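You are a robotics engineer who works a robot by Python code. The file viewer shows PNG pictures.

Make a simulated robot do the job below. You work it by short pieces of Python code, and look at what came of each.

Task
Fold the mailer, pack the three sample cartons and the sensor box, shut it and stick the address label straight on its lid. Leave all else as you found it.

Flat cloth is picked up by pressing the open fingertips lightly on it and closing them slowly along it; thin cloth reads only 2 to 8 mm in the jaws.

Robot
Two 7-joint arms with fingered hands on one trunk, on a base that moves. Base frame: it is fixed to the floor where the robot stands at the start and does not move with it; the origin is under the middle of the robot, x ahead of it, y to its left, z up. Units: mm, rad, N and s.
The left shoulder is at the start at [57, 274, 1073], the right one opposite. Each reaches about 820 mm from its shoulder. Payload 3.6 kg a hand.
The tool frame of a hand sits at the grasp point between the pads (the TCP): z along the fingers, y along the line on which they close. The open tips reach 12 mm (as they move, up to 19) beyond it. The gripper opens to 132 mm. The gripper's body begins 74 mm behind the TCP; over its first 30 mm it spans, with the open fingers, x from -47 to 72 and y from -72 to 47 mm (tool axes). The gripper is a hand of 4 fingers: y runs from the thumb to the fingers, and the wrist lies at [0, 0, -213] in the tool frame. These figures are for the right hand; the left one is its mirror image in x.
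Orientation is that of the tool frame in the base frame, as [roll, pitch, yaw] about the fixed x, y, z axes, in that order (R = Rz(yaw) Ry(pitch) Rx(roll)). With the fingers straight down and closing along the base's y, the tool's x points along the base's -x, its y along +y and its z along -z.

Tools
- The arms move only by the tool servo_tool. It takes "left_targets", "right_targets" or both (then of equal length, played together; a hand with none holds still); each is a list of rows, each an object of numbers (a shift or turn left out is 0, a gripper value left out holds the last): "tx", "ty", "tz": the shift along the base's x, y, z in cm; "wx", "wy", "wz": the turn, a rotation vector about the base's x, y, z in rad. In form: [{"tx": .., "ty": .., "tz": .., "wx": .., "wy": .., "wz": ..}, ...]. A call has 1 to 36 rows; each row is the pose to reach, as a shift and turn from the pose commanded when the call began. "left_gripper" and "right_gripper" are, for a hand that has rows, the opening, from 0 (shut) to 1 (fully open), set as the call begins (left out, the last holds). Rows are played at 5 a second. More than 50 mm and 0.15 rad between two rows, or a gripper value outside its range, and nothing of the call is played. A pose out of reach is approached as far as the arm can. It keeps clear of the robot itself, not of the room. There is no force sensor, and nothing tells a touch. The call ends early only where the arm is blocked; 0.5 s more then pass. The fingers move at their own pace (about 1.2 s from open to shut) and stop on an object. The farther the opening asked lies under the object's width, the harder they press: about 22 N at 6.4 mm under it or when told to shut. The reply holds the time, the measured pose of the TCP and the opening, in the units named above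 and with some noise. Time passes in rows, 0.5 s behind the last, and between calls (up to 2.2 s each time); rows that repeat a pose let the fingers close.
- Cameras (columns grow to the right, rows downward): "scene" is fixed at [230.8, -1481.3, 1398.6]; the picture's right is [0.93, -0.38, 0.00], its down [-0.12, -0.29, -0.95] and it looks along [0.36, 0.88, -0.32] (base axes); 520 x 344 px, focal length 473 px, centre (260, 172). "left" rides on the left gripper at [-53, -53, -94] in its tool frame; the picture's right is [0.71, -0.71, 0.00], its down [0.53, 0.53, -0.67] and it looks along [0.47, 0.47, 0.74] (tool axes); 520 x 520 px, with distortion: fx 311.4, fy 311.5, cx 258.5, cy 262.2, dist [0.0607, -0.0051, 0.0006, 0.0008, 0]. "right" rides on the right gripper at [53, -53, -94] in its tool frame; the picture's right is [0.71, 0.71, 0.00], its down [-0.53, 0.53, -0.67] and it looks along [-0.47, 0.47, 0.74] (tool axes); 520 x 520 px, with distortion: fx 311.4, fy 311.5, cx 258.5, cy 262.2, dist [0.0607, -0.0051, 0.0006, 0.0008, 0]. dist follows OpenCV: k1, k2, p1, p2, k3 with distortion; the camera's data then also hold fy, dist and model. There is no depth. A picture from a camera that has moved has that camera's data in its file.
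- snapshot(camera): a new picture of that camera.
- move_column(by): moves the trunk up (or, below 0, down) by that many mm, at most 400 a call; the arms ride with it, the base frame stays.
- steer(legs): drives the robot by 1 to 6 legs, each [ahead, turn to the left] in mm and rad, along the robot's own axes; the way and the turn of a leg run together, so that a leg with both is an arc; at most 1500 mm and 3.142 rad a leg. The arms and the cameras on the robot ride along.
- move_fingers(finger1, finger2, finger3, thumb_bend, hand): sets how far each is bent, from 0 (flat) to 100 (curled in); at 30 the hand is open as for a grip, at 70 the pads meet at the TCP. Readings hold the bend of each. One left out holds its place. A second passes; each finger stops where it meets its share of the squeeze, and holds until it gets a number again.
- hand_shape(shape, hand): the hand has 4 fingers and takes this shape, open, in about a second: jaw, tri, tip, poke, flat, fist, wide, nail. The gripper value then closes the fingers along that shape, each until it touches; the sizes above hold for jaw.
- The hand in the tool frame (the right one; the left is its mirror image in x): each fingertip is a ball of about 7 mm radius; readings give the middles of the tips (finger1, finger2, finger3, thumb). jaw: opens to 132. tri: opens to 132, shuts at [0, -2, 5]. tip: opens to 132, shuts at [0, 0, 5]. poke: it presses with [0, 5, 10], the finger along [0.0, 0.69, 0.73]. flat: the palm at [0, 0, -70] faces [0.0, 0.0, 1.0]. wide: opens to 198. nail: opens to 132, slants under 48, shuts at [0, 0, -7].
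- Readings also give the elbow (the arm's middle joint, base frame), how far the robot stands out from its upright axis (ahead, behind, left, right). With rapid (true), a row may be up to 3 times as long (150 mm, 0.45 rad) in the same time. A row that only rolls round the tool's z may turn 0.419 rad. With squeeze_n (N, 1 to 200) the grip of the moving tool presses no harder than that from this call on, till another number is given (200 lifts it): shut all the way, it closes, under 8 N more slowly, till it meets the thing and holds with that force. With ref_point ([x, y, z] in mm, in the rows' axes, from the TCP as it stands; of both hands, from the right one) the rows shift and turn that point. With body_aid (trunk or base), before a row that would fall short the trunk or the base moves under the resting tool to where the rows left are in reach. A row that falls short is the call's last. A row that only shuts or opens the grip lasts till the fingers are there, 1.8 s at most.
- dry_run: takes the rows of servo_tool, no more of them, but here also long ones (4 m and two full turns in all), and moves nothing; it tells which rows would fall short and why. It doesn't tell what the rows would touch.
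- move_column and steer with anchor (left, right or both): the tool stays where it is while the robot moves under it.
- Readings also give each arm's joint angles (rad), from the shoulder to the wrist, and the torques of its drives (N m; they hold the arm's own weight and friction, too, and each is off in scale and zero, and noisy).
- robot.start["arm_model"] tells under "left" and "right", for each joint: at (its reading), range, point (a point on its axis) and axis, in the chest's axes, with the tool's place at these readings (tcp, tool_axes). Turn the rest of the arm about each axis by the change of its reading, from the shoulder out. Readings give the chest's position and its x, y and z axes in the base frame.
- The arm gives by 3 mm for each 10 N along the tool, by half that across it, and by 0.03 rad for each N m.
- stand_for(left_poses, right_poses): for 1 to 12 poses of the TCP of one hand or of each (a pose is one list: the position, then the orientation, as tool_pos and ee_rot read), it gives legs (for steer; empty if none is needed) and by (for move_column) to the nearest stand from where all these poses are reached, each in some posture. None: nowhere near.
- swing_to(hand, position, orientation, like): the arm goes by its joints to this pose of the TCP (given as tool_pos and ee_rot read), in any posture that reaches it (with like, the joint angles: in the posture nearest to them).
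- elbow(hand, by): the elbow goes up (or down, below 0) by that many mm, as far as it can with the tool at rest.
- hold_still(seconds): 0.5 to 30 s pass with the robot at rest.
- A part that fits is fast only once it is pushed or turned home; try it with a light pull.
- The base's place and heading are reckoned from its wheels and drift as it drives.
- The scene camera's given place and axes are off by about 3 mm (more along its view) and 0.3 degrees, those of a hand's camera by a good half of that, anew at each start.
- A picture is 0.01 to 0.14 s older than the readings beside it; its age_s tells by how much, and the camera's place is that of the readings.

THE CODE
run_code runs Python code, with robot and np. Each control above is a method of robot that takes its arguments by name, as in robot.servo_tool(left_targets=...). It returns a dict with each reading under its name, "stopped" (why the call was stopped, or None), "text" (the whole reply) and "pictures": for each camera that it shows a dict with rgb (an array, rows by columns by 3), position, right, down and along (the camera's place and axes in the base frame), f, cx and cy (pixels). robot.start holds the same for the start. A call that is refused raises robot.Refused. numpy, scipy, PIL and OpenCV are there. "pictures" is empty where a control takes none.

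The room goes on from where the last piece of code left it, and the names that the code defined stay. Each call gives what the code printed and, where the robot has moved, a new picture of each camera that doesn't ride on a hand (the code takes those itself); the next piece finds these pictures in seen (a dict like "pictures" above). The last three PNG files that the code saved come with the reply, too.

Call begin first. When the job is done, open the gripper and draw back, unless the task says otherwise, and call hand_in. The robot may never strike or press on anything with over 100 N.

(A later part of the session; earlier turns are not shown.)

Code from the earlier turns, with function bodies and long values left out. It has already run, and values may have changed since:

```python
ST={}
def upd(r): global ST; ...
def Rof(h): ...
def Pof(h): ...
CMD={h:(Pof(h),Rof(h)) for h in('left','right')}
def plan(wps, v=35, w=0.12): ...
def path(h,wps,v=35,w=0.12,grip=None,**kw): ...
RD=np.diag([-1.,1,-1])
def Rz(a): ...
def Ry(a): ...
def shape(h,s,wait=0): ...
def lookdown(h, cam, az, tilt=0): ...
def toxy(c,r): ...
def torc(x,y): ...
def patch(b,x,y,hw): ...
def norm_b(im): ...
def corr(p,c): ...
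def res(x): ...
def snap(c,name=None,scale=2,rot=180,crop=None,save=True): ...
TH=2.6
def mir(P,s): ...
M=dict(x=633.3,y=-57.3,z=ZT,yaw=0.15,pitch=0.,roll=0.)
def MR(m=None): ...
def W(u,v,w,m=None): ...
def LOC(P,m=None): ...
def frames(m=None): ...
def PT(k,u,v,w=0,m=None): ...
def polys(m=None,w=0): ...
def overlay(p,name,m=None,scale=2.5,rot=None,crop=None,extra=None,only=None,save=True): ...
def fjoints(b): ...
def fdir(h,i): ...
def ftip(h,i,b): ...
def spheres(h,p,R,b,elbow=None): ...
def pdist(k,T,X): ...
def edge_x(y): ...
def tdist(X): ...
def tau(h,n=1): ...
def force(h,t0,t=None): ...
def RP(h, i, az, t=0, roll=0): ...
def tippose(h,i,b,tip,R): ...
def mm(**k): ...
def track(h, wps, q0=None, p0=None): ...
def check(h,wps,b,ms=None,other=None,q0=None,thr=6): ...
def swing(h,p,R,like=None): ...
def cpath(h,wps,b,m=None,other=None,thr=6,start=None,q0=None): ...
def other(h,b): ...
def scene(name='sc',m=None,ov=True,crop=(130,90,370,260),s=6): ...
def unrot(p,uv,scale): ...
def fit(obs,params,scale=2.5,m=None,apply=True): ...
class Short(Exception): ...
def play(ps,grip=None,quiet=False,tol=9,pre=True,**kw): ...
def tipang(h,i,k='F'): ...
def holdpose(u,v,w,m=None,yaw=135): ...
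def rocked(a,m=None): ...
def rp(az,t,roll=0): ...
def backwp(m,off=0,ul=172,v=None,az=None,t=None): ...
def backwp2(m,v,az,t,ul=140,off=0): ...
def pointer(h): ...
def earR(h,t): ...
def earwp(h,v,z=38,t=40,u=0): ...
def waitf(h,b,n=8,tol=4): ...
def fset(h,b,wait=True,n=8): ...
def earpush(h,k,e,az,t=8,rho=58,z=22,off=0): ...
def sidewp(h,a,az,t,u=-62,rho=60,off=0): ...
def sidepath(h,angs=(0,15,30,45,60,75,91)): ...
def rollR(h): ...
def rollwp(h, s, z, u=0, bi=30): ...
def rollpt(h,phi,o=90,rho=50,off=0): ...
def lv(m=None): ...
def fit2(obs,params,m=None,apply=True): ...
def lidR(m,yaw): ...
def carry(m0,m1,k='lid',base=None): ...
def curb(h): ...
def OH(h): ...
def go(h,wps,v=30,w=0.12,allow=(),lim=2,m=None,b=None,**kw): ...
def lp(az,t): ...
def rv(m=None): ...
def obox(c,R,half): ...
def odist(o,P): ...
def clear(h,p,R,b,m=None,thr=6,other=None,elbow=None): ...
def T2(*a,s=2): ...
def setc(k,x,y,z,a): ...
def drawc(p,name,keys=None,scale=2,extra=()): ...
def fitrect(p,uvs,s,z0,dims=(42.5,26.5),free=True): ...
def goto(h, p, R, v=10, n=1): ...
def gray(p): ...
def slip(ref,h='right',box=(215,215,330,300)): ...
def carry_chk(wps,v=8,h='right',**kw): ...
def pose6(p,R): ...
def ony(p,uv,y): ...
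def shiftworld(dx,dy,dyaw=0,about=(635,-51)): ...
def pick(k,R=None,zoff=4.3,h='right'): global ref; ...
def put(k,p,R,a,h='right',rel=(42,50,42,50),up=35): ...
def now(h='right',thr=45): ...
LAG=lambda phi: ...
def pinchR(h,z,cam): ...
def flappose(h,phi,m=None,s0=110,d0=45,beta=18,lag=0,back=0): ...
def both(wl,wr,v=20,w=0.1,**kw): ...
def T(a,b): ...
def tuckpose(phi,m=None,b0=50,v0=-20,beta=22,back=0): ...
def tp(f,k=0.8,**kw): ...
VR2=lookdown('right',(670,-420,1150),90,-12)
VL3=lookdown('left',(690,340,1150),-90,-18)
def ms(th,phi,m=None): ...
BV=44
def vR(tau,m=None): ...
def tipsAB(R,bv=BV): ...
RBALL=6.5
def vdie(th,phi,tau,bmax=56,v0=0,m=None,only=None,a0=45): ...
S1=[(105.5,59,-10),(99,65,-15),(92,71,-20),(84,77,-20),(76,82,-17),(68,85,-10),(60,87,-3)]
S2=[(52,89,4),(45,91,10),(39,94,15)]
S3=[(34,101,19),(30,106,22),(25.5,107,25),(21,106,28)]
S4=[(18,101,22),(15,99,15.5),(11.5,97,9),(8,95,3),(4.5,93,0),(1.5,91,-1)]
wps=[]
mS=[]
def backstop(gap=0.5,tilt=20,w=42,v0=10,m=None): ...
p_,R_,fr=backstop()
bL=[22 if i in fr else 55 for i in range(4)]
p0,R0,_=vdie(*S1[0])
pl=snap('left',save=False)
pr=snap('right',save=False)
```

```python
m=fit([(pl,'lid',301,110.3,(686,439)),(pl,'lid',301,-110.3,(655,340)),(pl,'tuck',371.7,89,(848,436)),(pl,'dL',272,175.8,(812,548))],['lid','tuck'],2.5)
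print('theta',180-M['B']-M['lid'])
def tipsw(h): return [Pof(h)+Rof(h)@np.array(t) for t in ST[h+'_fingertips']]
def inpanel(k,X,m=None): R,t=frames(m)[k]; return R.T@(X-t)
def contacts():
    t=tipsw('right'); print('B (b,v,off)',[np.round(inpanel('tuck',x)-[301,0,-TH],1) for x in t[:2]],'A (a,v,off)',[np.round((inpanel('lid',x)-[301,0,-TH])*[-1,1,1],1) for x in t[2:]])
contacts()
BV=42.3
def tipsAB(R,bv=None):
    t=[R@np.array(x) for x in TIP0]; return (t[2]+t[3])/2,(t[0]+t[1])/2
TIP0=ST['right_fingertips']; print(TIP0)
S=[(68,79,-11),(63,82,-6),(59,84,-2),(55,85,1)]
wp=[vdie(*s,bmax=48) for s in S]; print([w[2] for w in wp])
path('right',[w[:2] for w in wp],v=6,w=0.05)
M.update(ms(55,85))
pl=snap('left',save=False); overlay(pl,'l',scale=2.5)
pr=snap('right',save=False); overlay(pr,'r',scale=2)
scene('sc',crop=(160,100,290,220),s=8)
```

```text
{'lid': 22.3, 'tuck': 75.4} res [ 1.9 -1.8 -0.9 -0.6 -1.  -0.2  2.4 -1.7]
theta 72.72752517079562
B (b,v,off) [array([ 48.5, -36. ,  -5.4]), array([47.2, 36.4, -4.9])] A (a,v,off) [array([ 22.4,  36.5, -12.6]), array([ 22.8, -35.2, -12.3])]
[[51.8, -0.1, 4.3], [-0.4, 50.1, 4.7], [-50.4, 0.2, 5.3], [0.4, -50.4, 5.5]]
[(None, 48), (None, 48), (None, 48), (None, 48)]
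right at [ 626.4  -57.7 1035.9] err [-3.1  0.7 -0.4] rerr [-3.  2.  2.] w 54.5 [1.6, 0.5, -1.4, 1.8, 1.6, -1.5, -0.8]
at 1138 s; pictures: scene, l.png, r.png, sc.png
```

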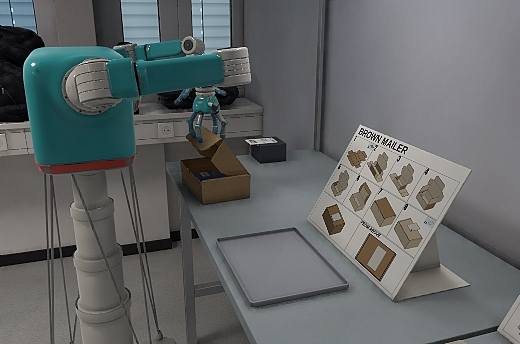

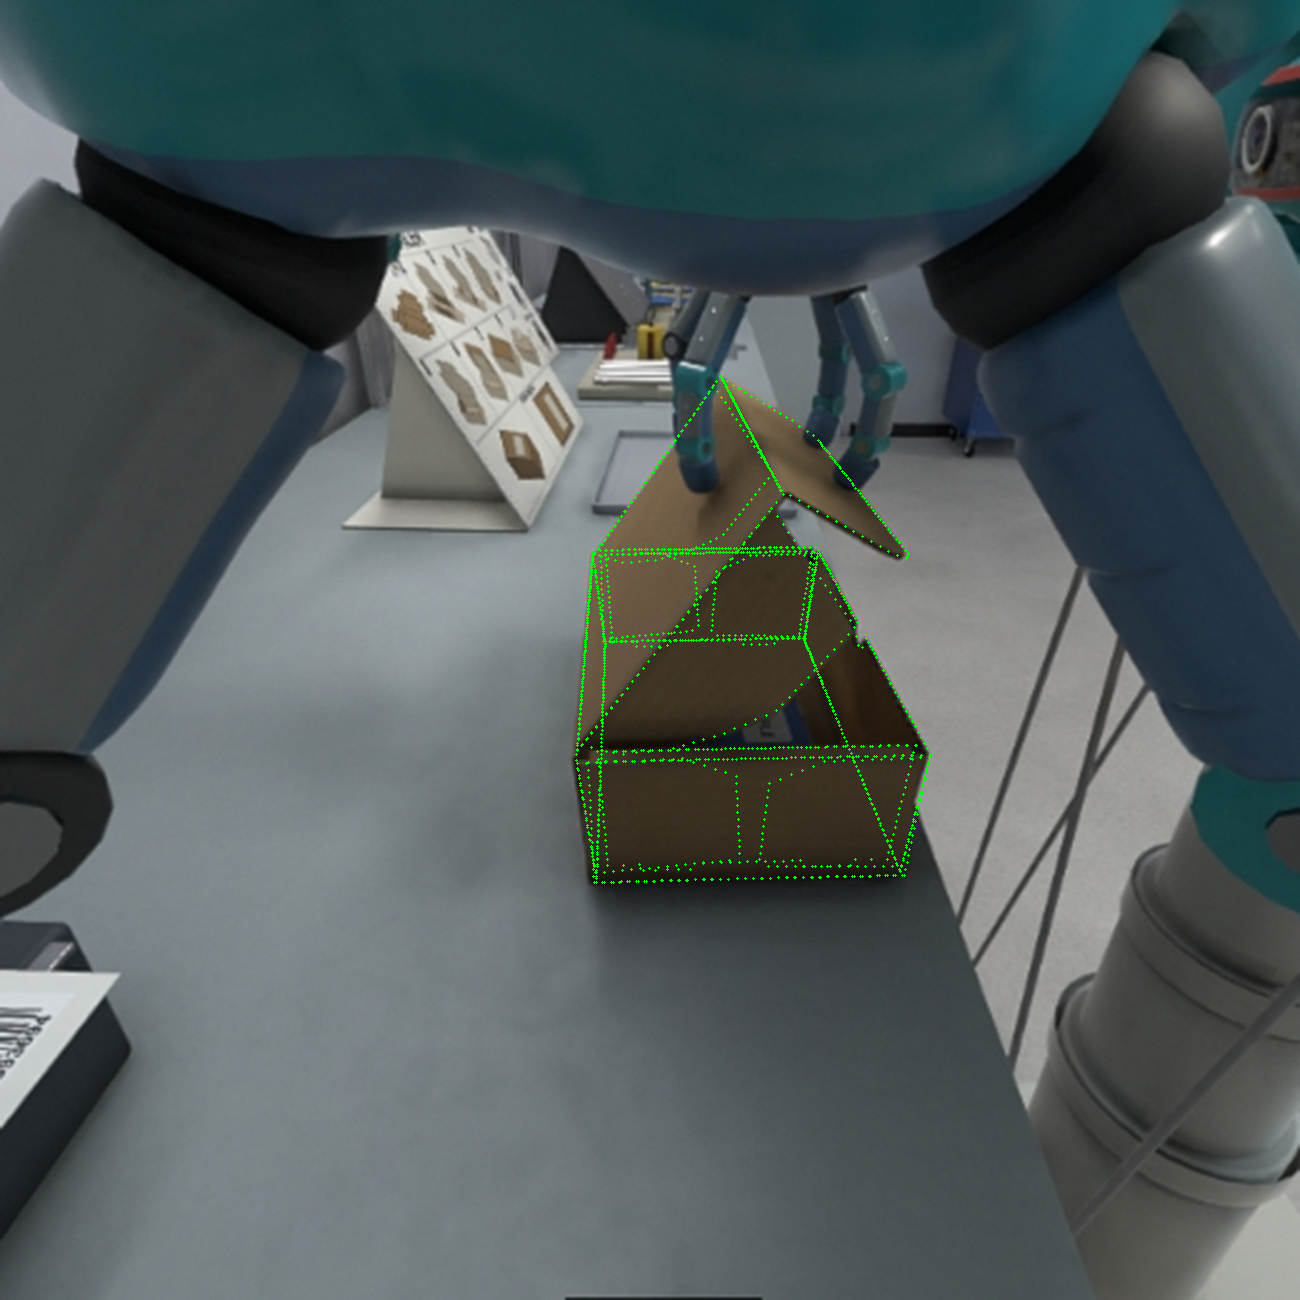

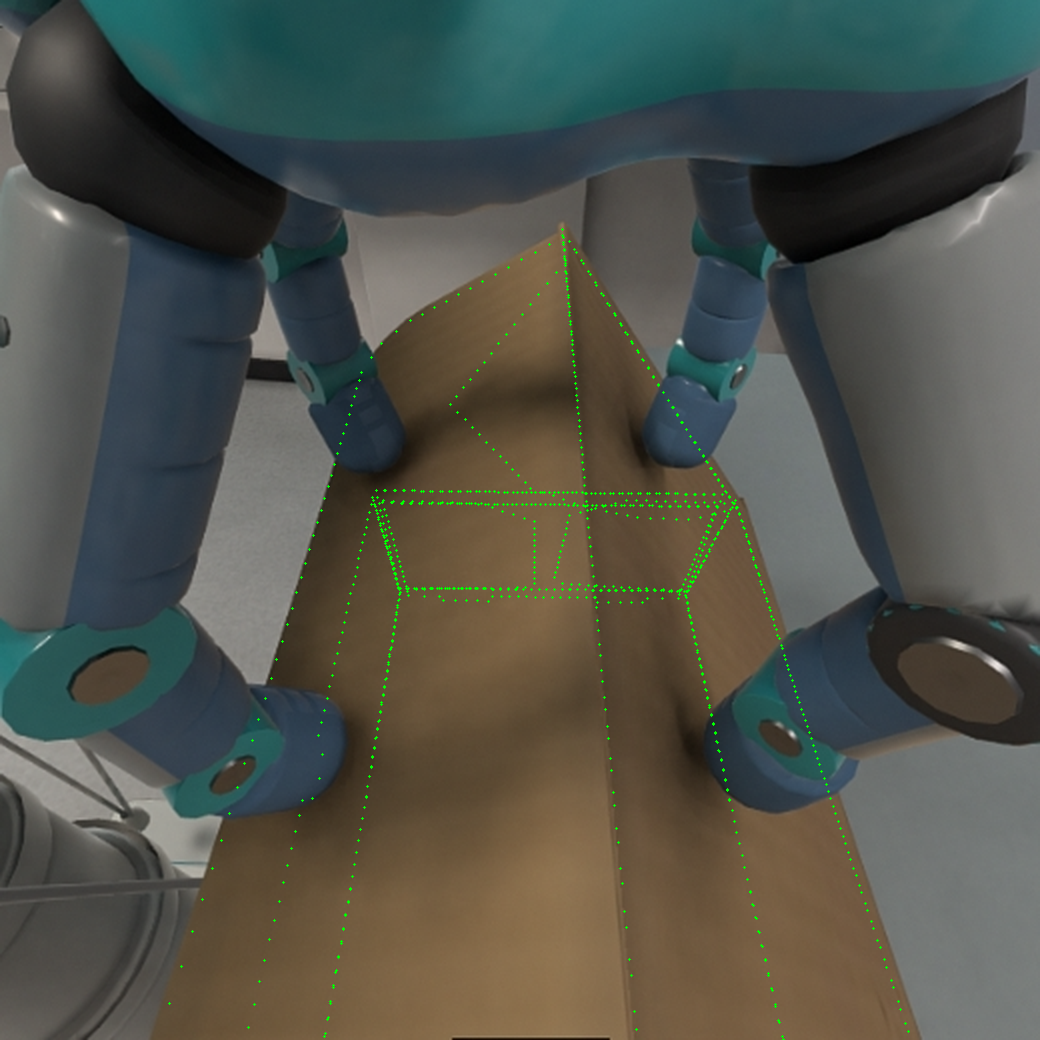

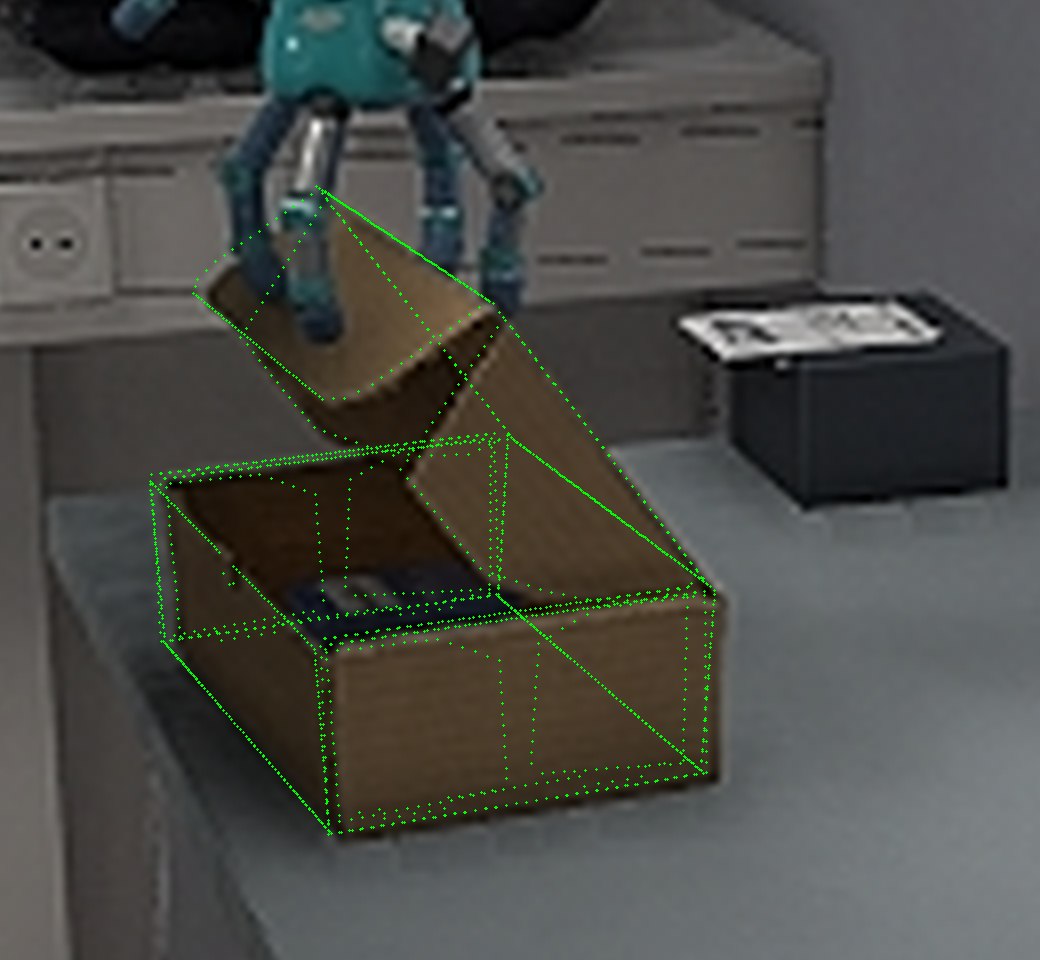

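```python
contacts(); TIP0=ST['right_fingertips']; print(TIP0,ST['right_bend'])
S=[(50,86,6),(45,86,10)]
wp=[vdie(*s,bmax=48) for s in S]; print([w[2] for w in wp])
path('right',[w[:2] for w in wp],v=6,w=0.05)
M.update(ms(45,86)); contacts()
pl=snap('left',save=False); overlay(pl,'l',scale=2.5)
shape('left','jaw',0.5); fset('left',bL)
pb,Rb_,fr=backstop(gap=1.5,w=38)
go('left',[((790,150,1040),Rb_),(pb+[15,90,70],Rb_),(pb+[15,0,15],Rb_),(pb+[6,0,0],Rb_)],v=25)
path('left',[(pb,Rb_)],v=4)
print([np.round(inpanel('B',x)-[76.7,0,-TH],1) for x in tipsw('left')])
pl2=snap('left',save=False); overlay(pl2,'l2',scale=2)
scene('sc',crop=(160,100,290,220),s=8)
```

```text
B (b,v,off) [array([ 49. , -33. ,  -6.9]), array([48.9, 34.6, -6.6])] A (a,v,off) [array([27.3, 37.2, -7.3]), array([ 27.3, -34.5,  -7.3])]
[[48.2, -0.2, 4.4], [0.1, 47.3, 4.5], [-50.4, 0.2, 5.3], [0.4, -50.4, 5.5]] [45.0, 45.0, 44.0, 44.0]
[(None, 48), (None, 48)]
right at [ 608.5  -58.  1017.3] err [-1.9  1.2  0.9] rerr [-0.  6. -6.] w 54.2 [1.6, 0.5, -1.4, 2.0, 1.4, -1.4, -0.5]
B (b,v,off) [array([ 49. , -32.4,  -8.9]), array([48.5, 36.1, -8.9])] A (a,v,off) [array([27.6, 37.2, -7. ]), array([ 27.4, -34.5,  -6.4])]
left bend [22.0, 22.0, 54.0, 55.0]
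clear: {(3, 'B/f0.3'): 7.0} ik err [0, 0, 0, 0]
left at [794.5 -44.  883.7] err [ 0.5 -0.9 -0.4] rerr [-2. -3. -5.] w 71.4 [1.2, 0.3, -1.1, 0.9, 1.5, -1.2, -1.6]
left at [788.5 -43.1 883.6] err [ 0.5  0.  -0.5] rerr [-3. -5. -7.] w 72.7 [1.2, 0.3, -1.1, 0.9, 1.5, -1.2, -1.5]
[array([ 17.2,  63.9, -10. ]), array([ 56.6, -42.6,  -9.1]), array([ 41.1, -12.4, -87.9]), array([ 26. ,  29.7, -88. ])]
at 1149 s; pictures: scene, l.png, l2.png, sc.png
```

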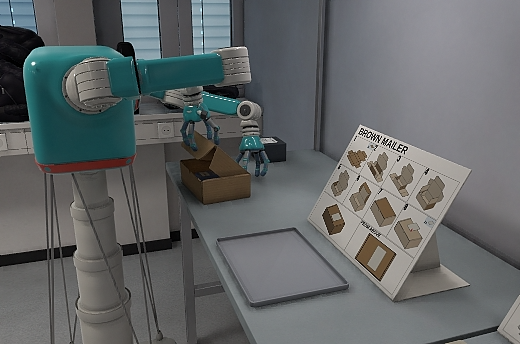

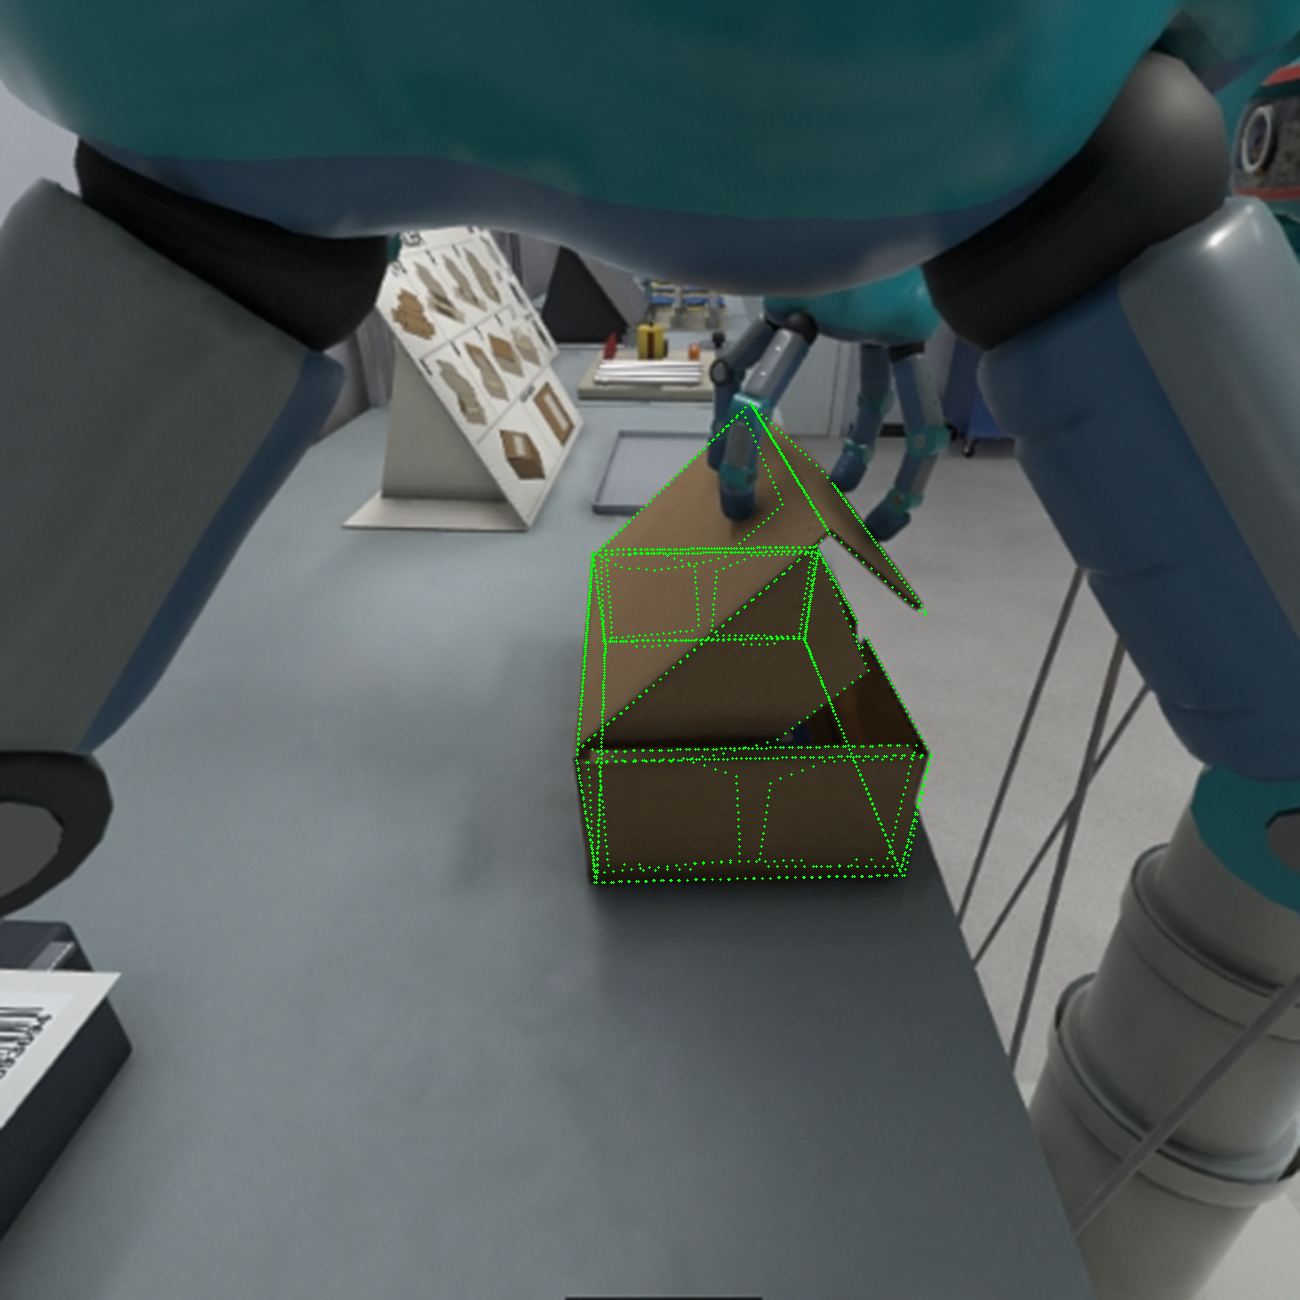

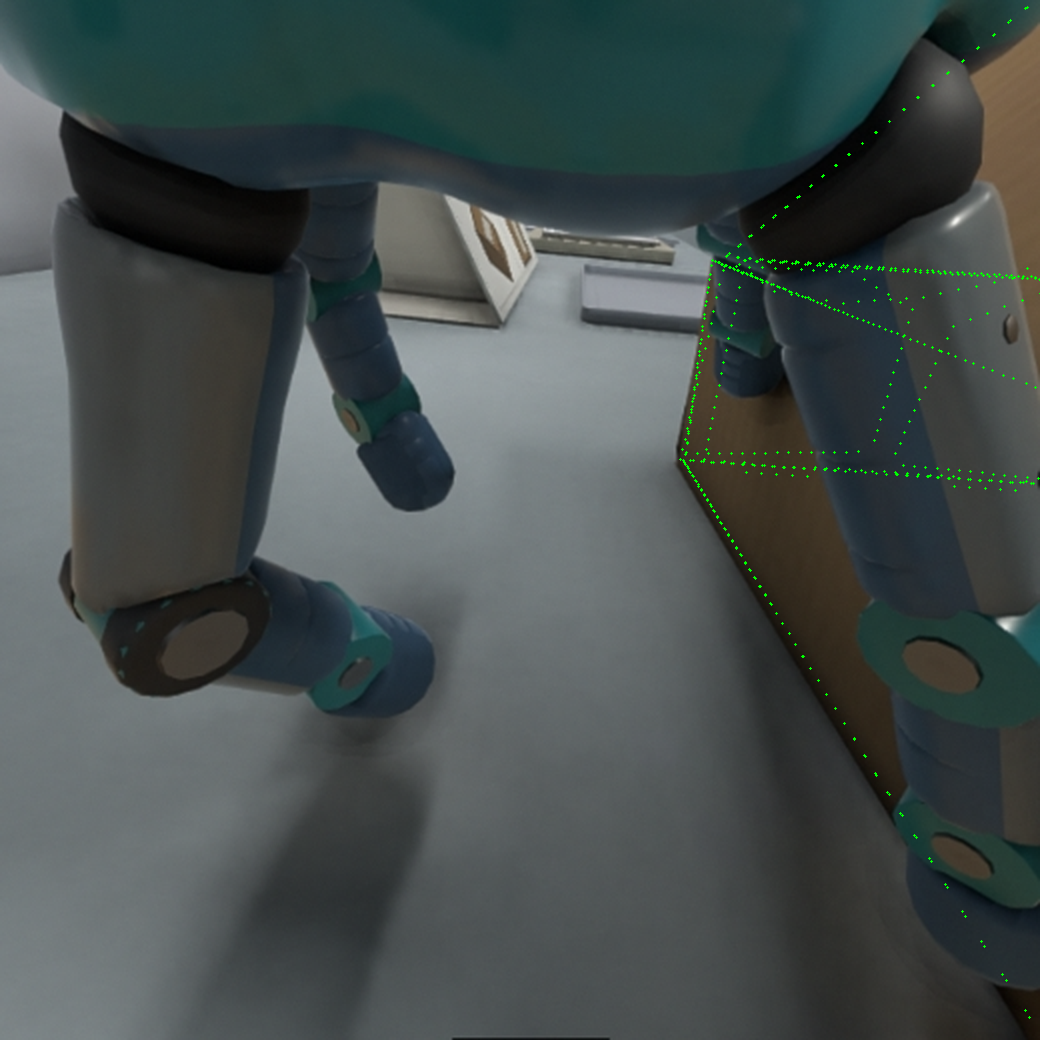

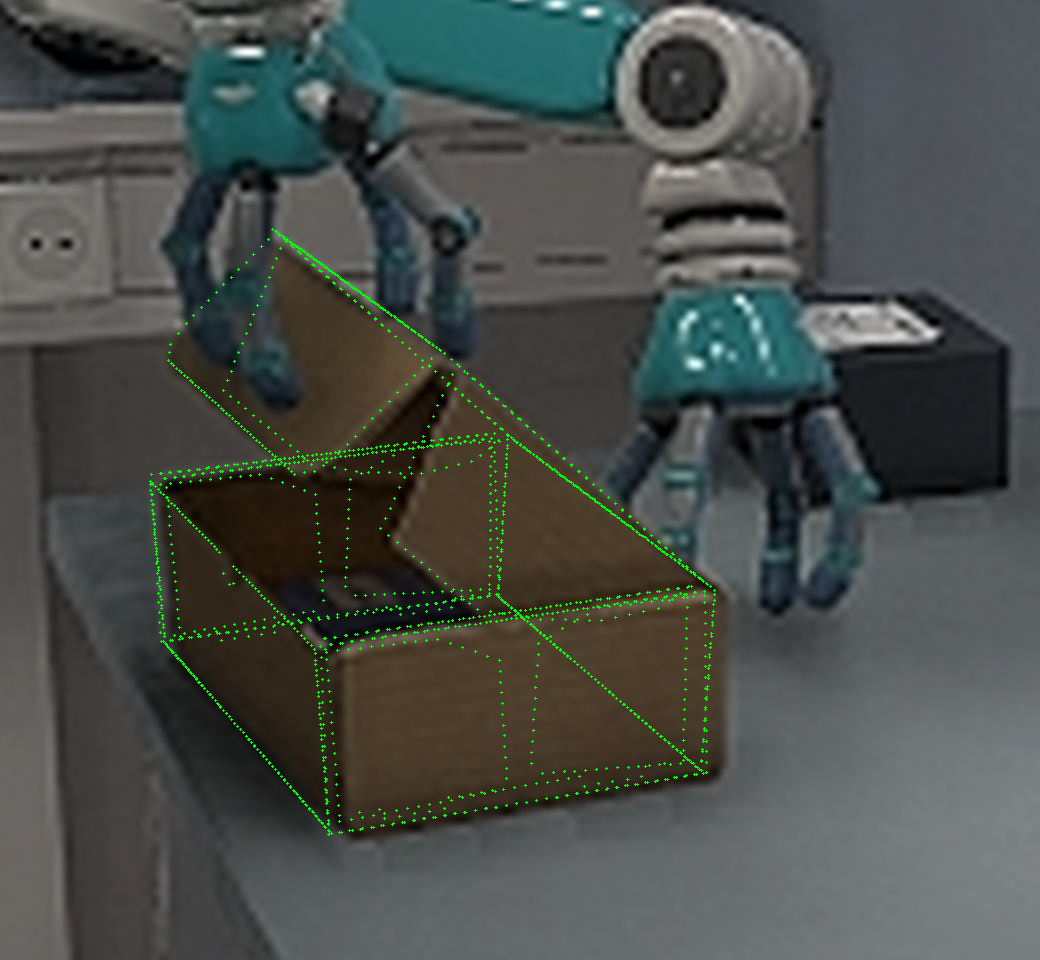

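```python
TIP0=ST['right_fingertips']; print(TIP0)
RBALL=7.5
S=[(41,89,13),(37,93,16)]
wp=[vdie(*s,bmax=50) for s in S]; print([w[2] for w in wp])
path('right',[w[:2] for w in wp],v=6,w=0.05)
M.update(ms(37,93)); contacts(); print(np.round(LOC(PT('tuck',371.7,0,-TH)),1))
pr=snap('right',save=False); overlay(pr,'r',scale=2.5)
scene('sc',crop=(165,130,265,210),s=10)
```

```text
[[50.1, 0.4, 4.5], [-0.1, 50.2, 4.3], [-50.4, 0.1, 4.9], [0.4, -50.4, 5.5]]
[(33, 48), (37, 47)]
right at [603.6 -59.1 996.7] err [-1.4  0.9  0.7] rerr [4. 5. 4.] w 55.5 [1.6, 0.4, -1.5, 2.0, 1.3, -1.4, -0.4]
B (b,v,off) [array([ 48.2, -35. ,  -8.2]), array([47. , 34.9, -8. ])] A (a,v,off) [array([35.3, 36.5, -7.5]), array([ 36.2, -33.8,  -6.5])]
[-76.6   0.  105.4]
at 1150 s; pictures: scene, r.png, sc.png
```

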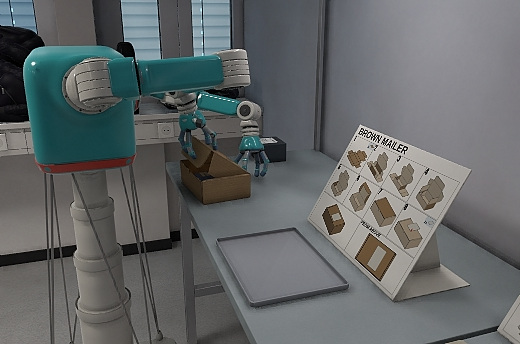

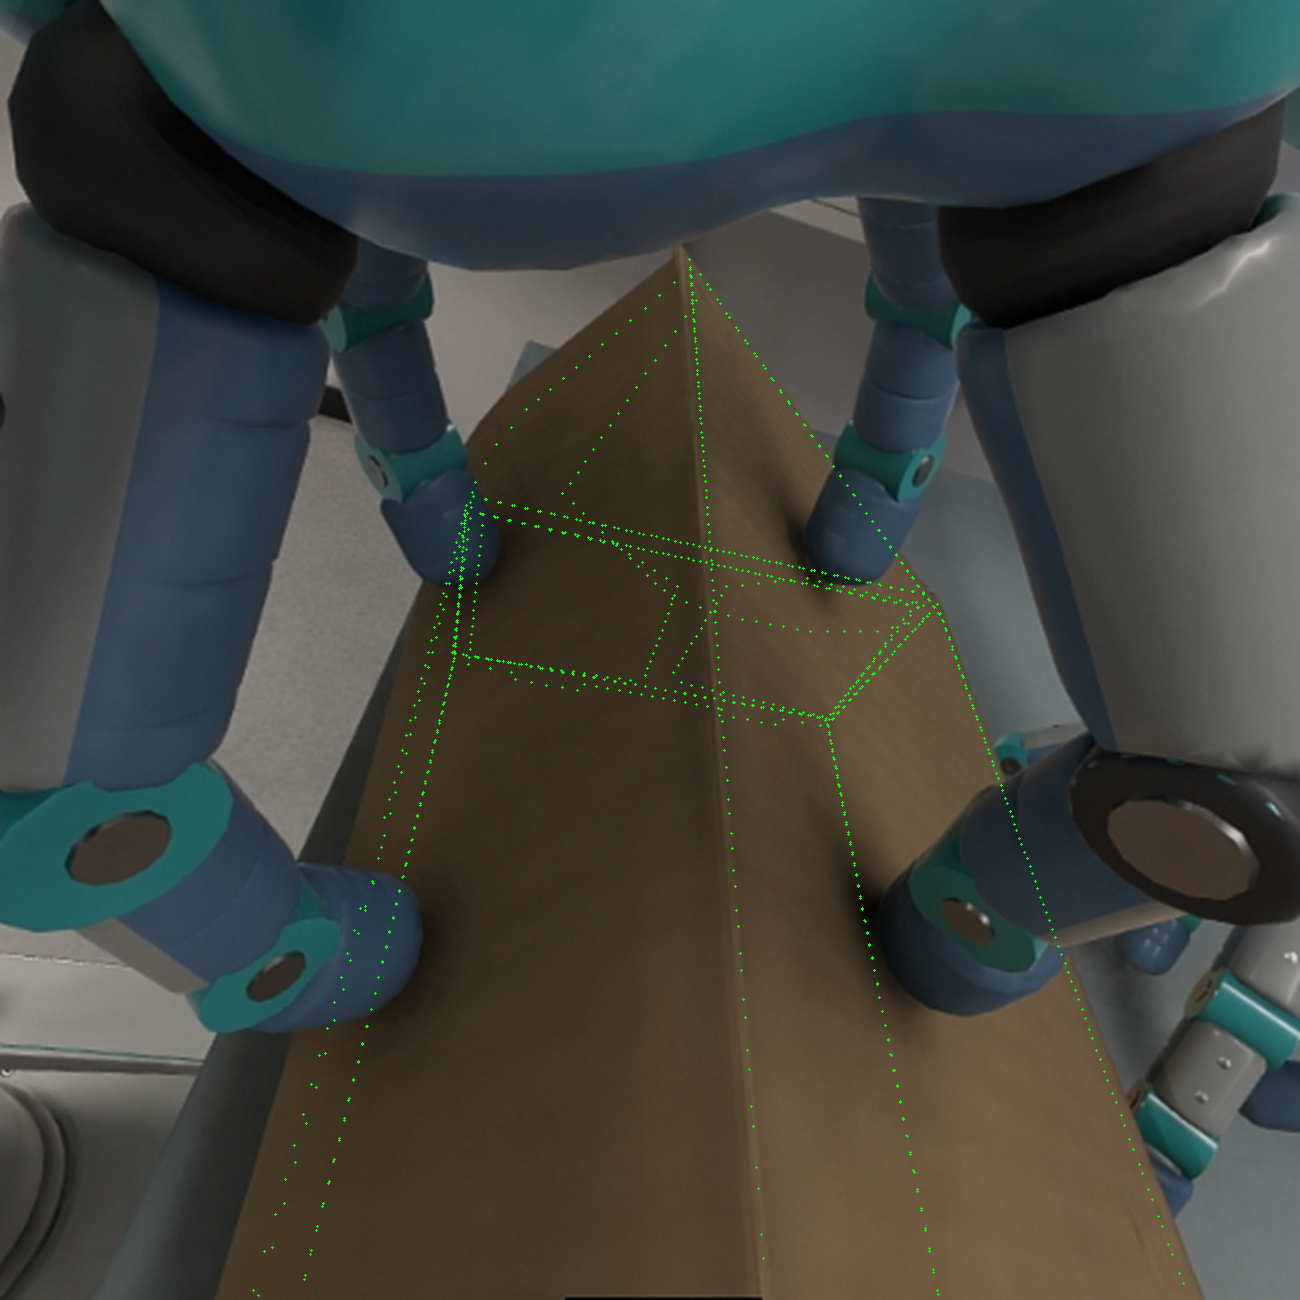

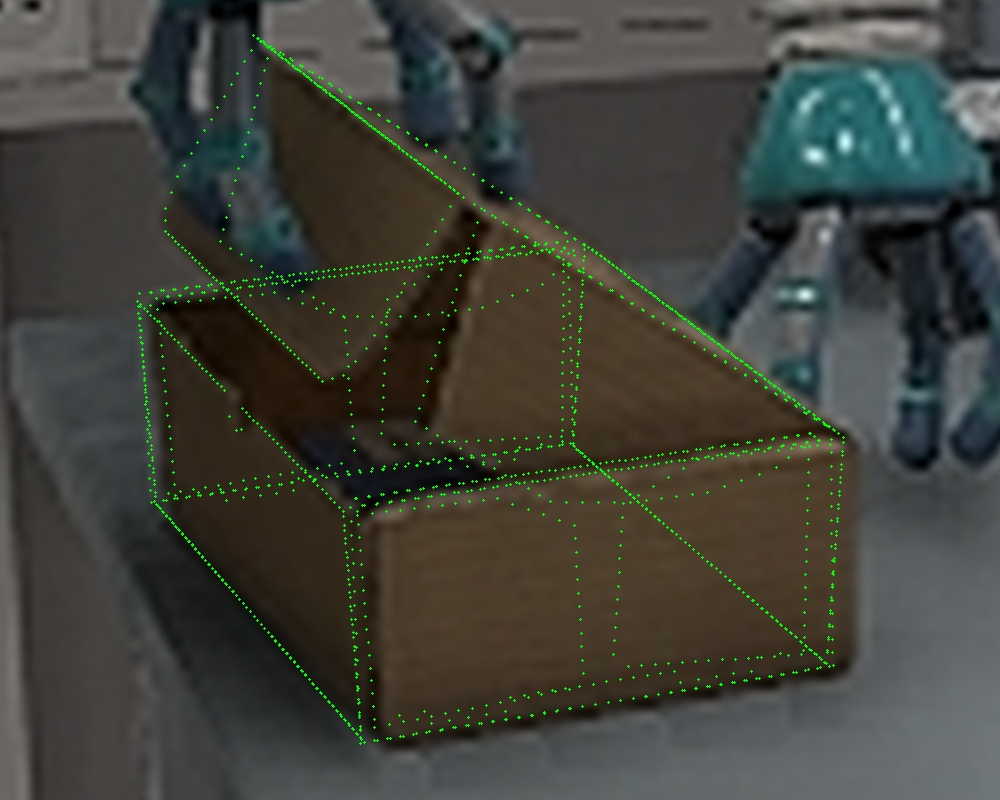

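```python
S3=[(34.5,100,18),(31.5,106,21),(28,108,23),(24.5,108,25),(21,107,27)]
wp=[vdie(*s,bmax=50) for s in S3]; print([w[2] for w in wp]); a0=wp[-1][2][0]
S4=[(19,101,21),(16.5,96,15),(14,92,9),(11,90,4)]
wp+= [vdie(*s,only='A',a0=a0) for s in S4]
check('right',[w[:2] for w in wp],[44]*4,[ms(s[0],s[1]) for s in S3+S4],spheres('left',*CMD['left'],bL),thr=8)
play(plan({'right':[w[:2] for w in wp]},v=12,w=0.12))
M.update(ms(11,88)); contacts()
pr=snap('right',save=False); overlay(pr,'r',scale=2.5)
scene('sc',ov=False,crop=(165,130,265,210),s=10)
```

```text
[(43, 46), (48, 46), (51, 45), (52, 44), (52, 43)]
0 [607.1 -59.9 987.5] e0 [1.6, 0.4, -1.5, 2.0, 1.2, -1.4, -0.4] ['lid/f2.3 0', 'tuck/f0.3 -0']
1 [608.3 -59.9 978.6] e0 [1.6, 0.4, -1.6, 2.0, 1.1, -1.4, -0.3] ['lid/f3.3 0', 'tuck/f0.3 -0']
2 [607.5 -59.9 971. ] e0 [1.6, 0.4, -1.6, 2.1, 1.1, -1.4, -0.3] ['lid/f3.3 0', 'tuck/f0.3 -0']
3 [605.6 -60.  964.2] e0 [1.6, 0.3, -1.7, 2.1, 1.0, -1.4, -0.2] ['lid/f2.3 0', 'tuck/f0.3 -0']
4 [603.4 -60.  957.7] e0 [1.6, 0.3, -1.7, 2.1, 1.0, -1.4, -0.2] ['lid/f3.3 0', 'tuck/f0.3 -0']
5 [600.8 -59.8 958.3] e0 [1.6, 0.4, -1.7, 2.0, 1.1, -1.4, -0.3] ['lid/f3.3 0', 'tuck/f0.3 1']
6 [598.5 -59.9 958.1] e0 [1.6, 0.4, -1.6, 2.0, 1.2, -1.3, -0.4] ['lid/f2.3 0', 'tuck/f0.3 3']
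7 [596.7 -60.  957.8] e0 [1.6, 0.4, -1.6, 1.9, 1.3, -1.3, -0.5] ['lid/f2.3 0', 'tuck/f0.3 5']
8 [595.3 -60.  956.1] e0 [1.6, 0.4, -1.6, 1.9, 1.4, -1.3, -0.6] ['lid/f3.3 0', 'tuck/f1.3 8']
right at [594.7 -58.4 957.8] err [-0.6  1.6  1.7] rerr [ 7. -2. -3.] w 55.7 [1.5, 0.4, -1.5, 1.9, 1.4, -1.4, -0.6]
B (b,v,off) [array([  9.5, -33.8, -16. ]), array([  7.5,  37.2, -15.6])] A (a,v,off) [array([51.2, 37.4, -9.8]), array([ 50.8, -33.3,  -9. ])]
at 1153 s; pictures: scene, r.png, sc.png
```

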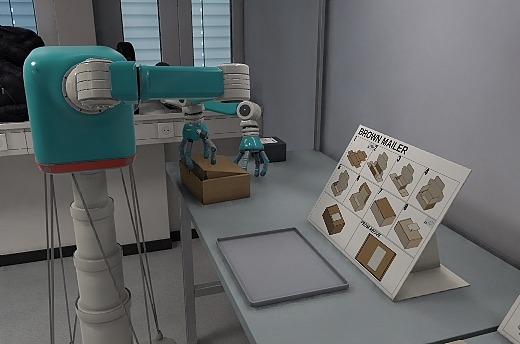

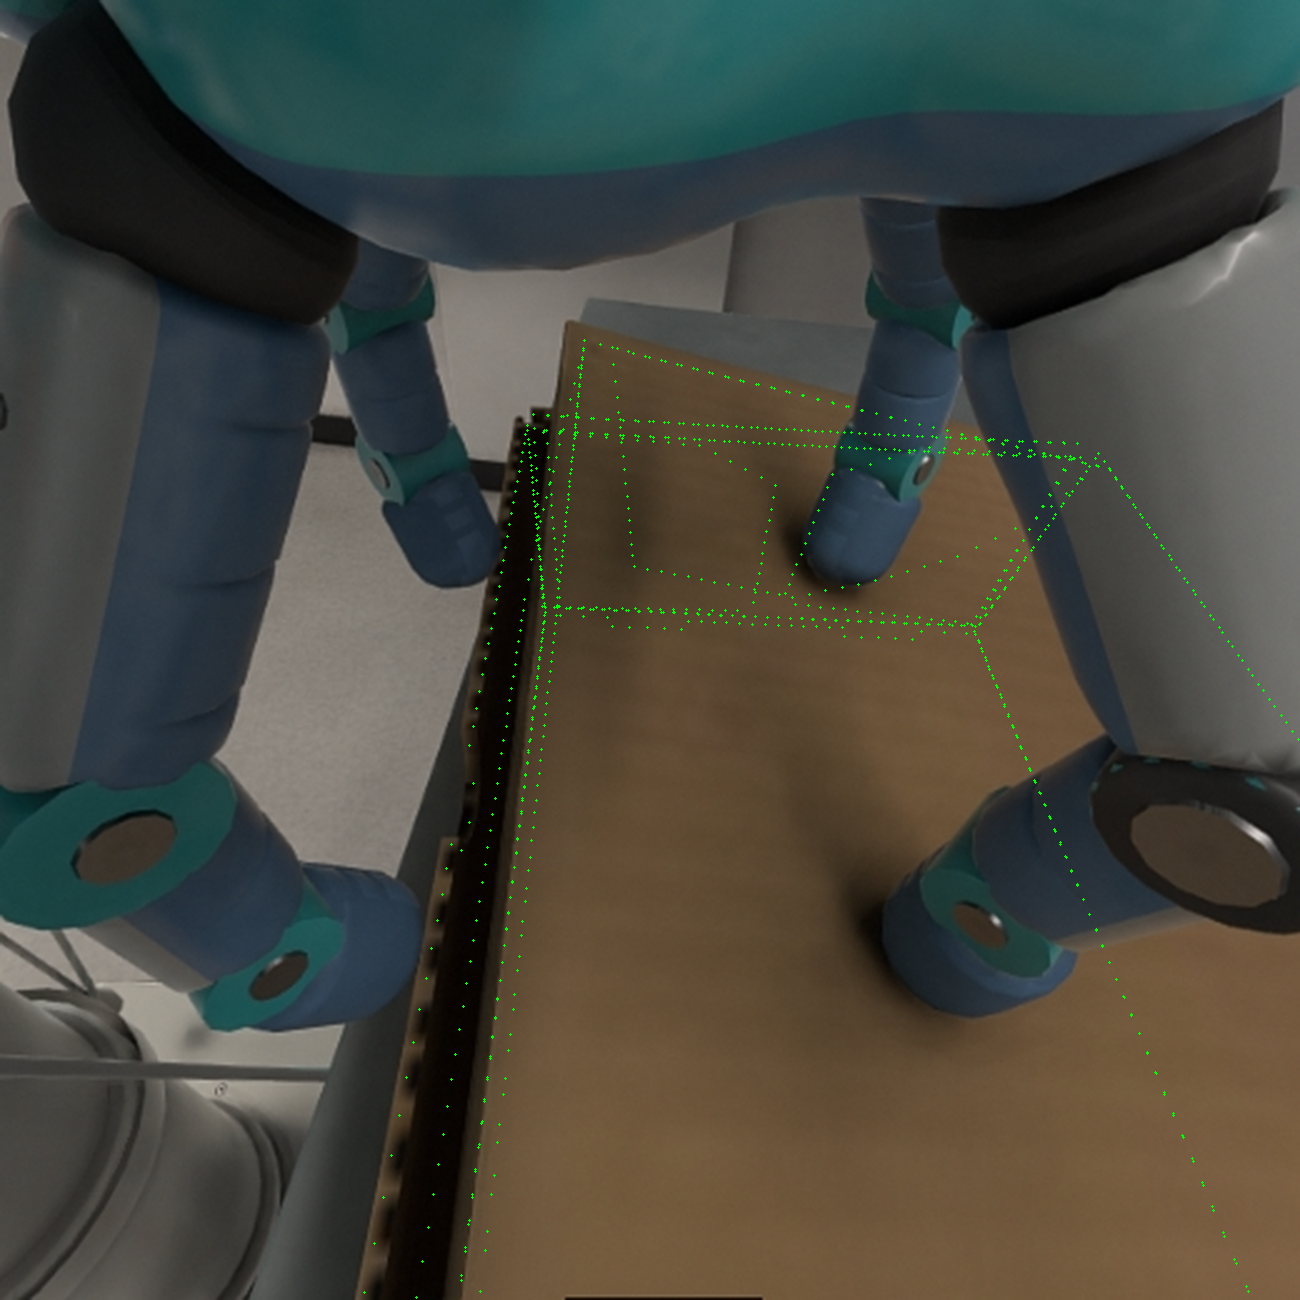

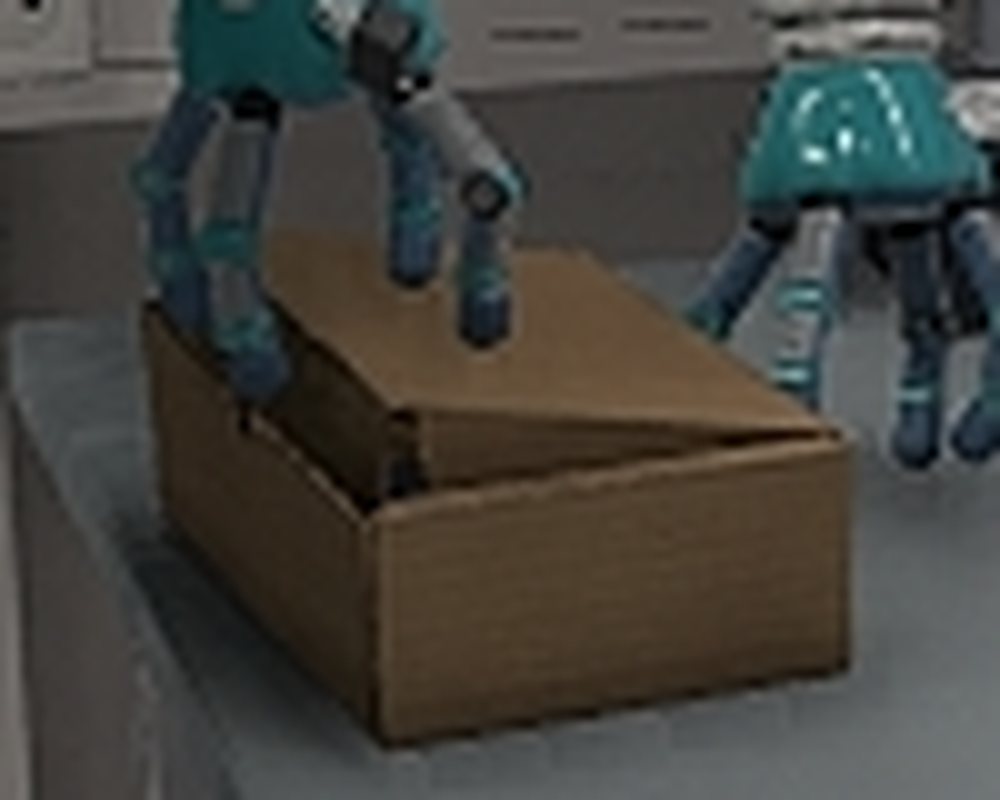

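```python
t0=tau('right',2)
wp=[vdie(th,88,t,only='A',a0=a0) for th,t in [(8.5,0),(6,-3),(3.5,-5),(1,-6)]]
path('right',[w[:2] for w in wp],v=4,w=0.05)
M.update(ms(1,85)); contacts(); print('F',np.round(force('right',t0,tau('right',2)),1))
pr=snap('right',save=False); overlay(pr,'r',scale=2.5)
scene('sc',ov=False,crop=(165,130,265,210),s=10)
```

```text
right at [592.2 -59.2 946.3] err [-0.8  0.9  0.8] rerr [ 0. -3.  3.] w 56.0 [1.5, 0.4, -1.5, 1.8, 1.6, -1.4, -0.7]
B (b,v,off) [array([-13.4, -34.8, -19.7]), array([-14.7,  36.2, -19.2])] A (a,v,off) [array([ 51.5,  36.8, -10.2]), array([ 51.3, -34.4,  -8.8])]
F [-0.4 -0.6 -1.4]
at 1155 s; pictures: scene, r.png, sc.png
```

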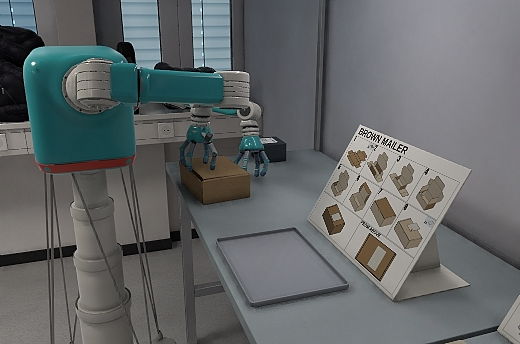

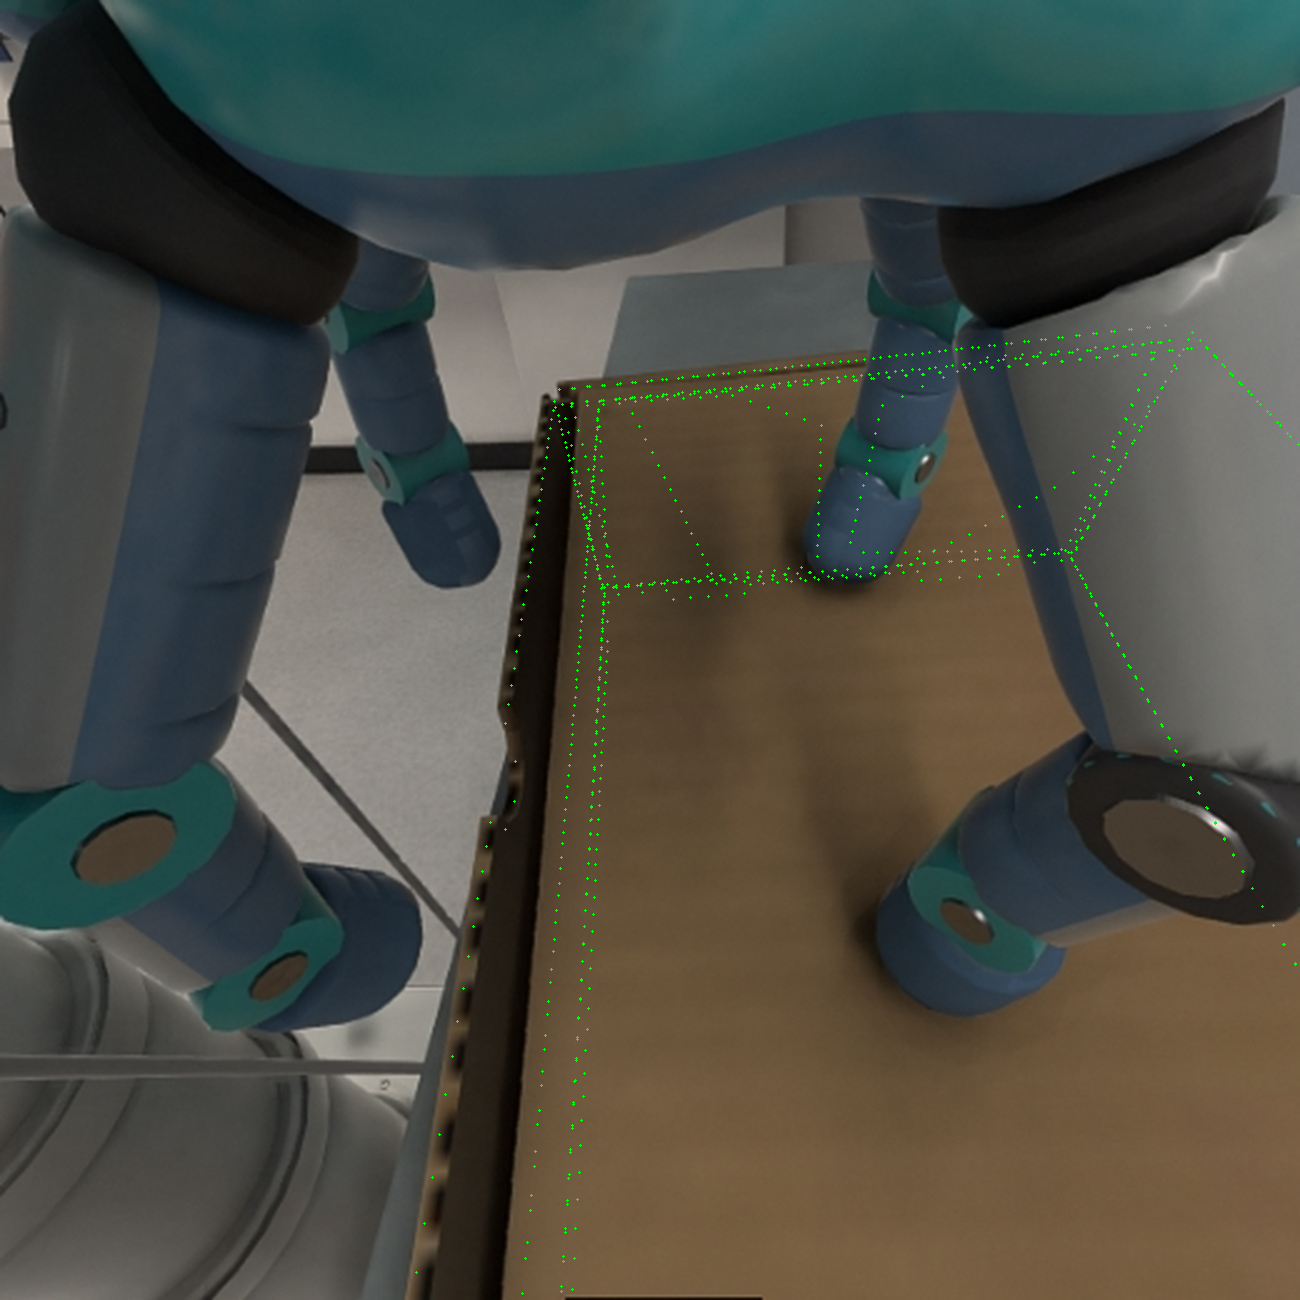

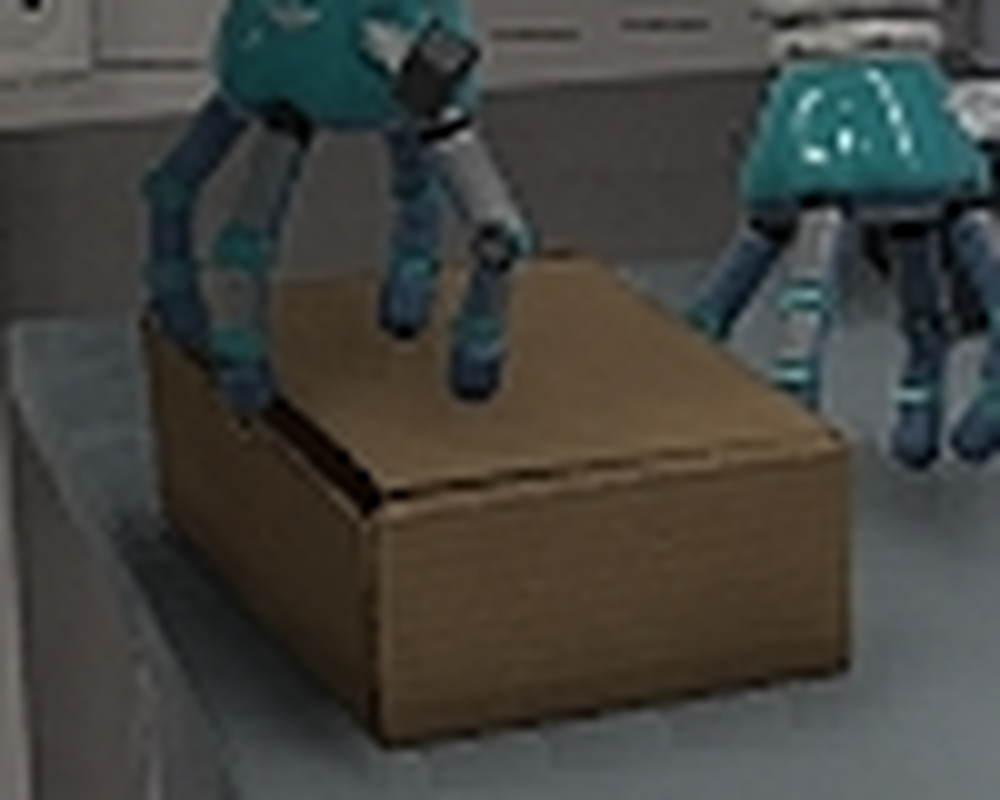

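```python
t0=tau('right',3)
for i in range(5):
    path('right',[(CMD['right'][0]+[0,0,-1.5],None)],v=2,quiet=True)
    F=force('right',t0,tau('right',2)); print(i,CMD['right'][0][2].round(1),Pof('right')[2],'F',np.round(F,1),[np.round(LOC(x)[2],1) for x in tipsw('right')])
    if F[2]>7: break
upd(robot.hold_still(seconds=10))
pr=snap('right',save=False); overlay(pr,'r',ms(0,85),scale=2.5)
scene('sc',ov=False,crop=(165,130,265,210),s=10)
```

```text
0 944.0 945.2 F [-0.6 -0.1  0.3] [np.float64(90.4), np.float64(91.8), np.float64(84.8), np.float64(84.2)]
1 942.5 942.1 F [ 0.2  0.8 -1.3] [np.float64(87.2), np.float64(88.7), np.float64(80.0), np.float64(81.1)]
2 941.0 942.7 F [ 0.5  0.8 -0.2] [np.float64(87.8), np.float64(89.2), np.float64(81.1), np.float64(81.8)]
3 939.5 941.3 F [0.4 1.  1. ] [np.float64(86.0), np.float64(87.7), np.float64(77.9), np.float64(78.9)]
4 938.0 941.2 F [1.7 0.2 4.8] [np.float64(85.7), np.float64(87.6), np.float64(79.1), np.float64(78.9)]
at 1173 s; pictures: scene, r.png, sc.png
```

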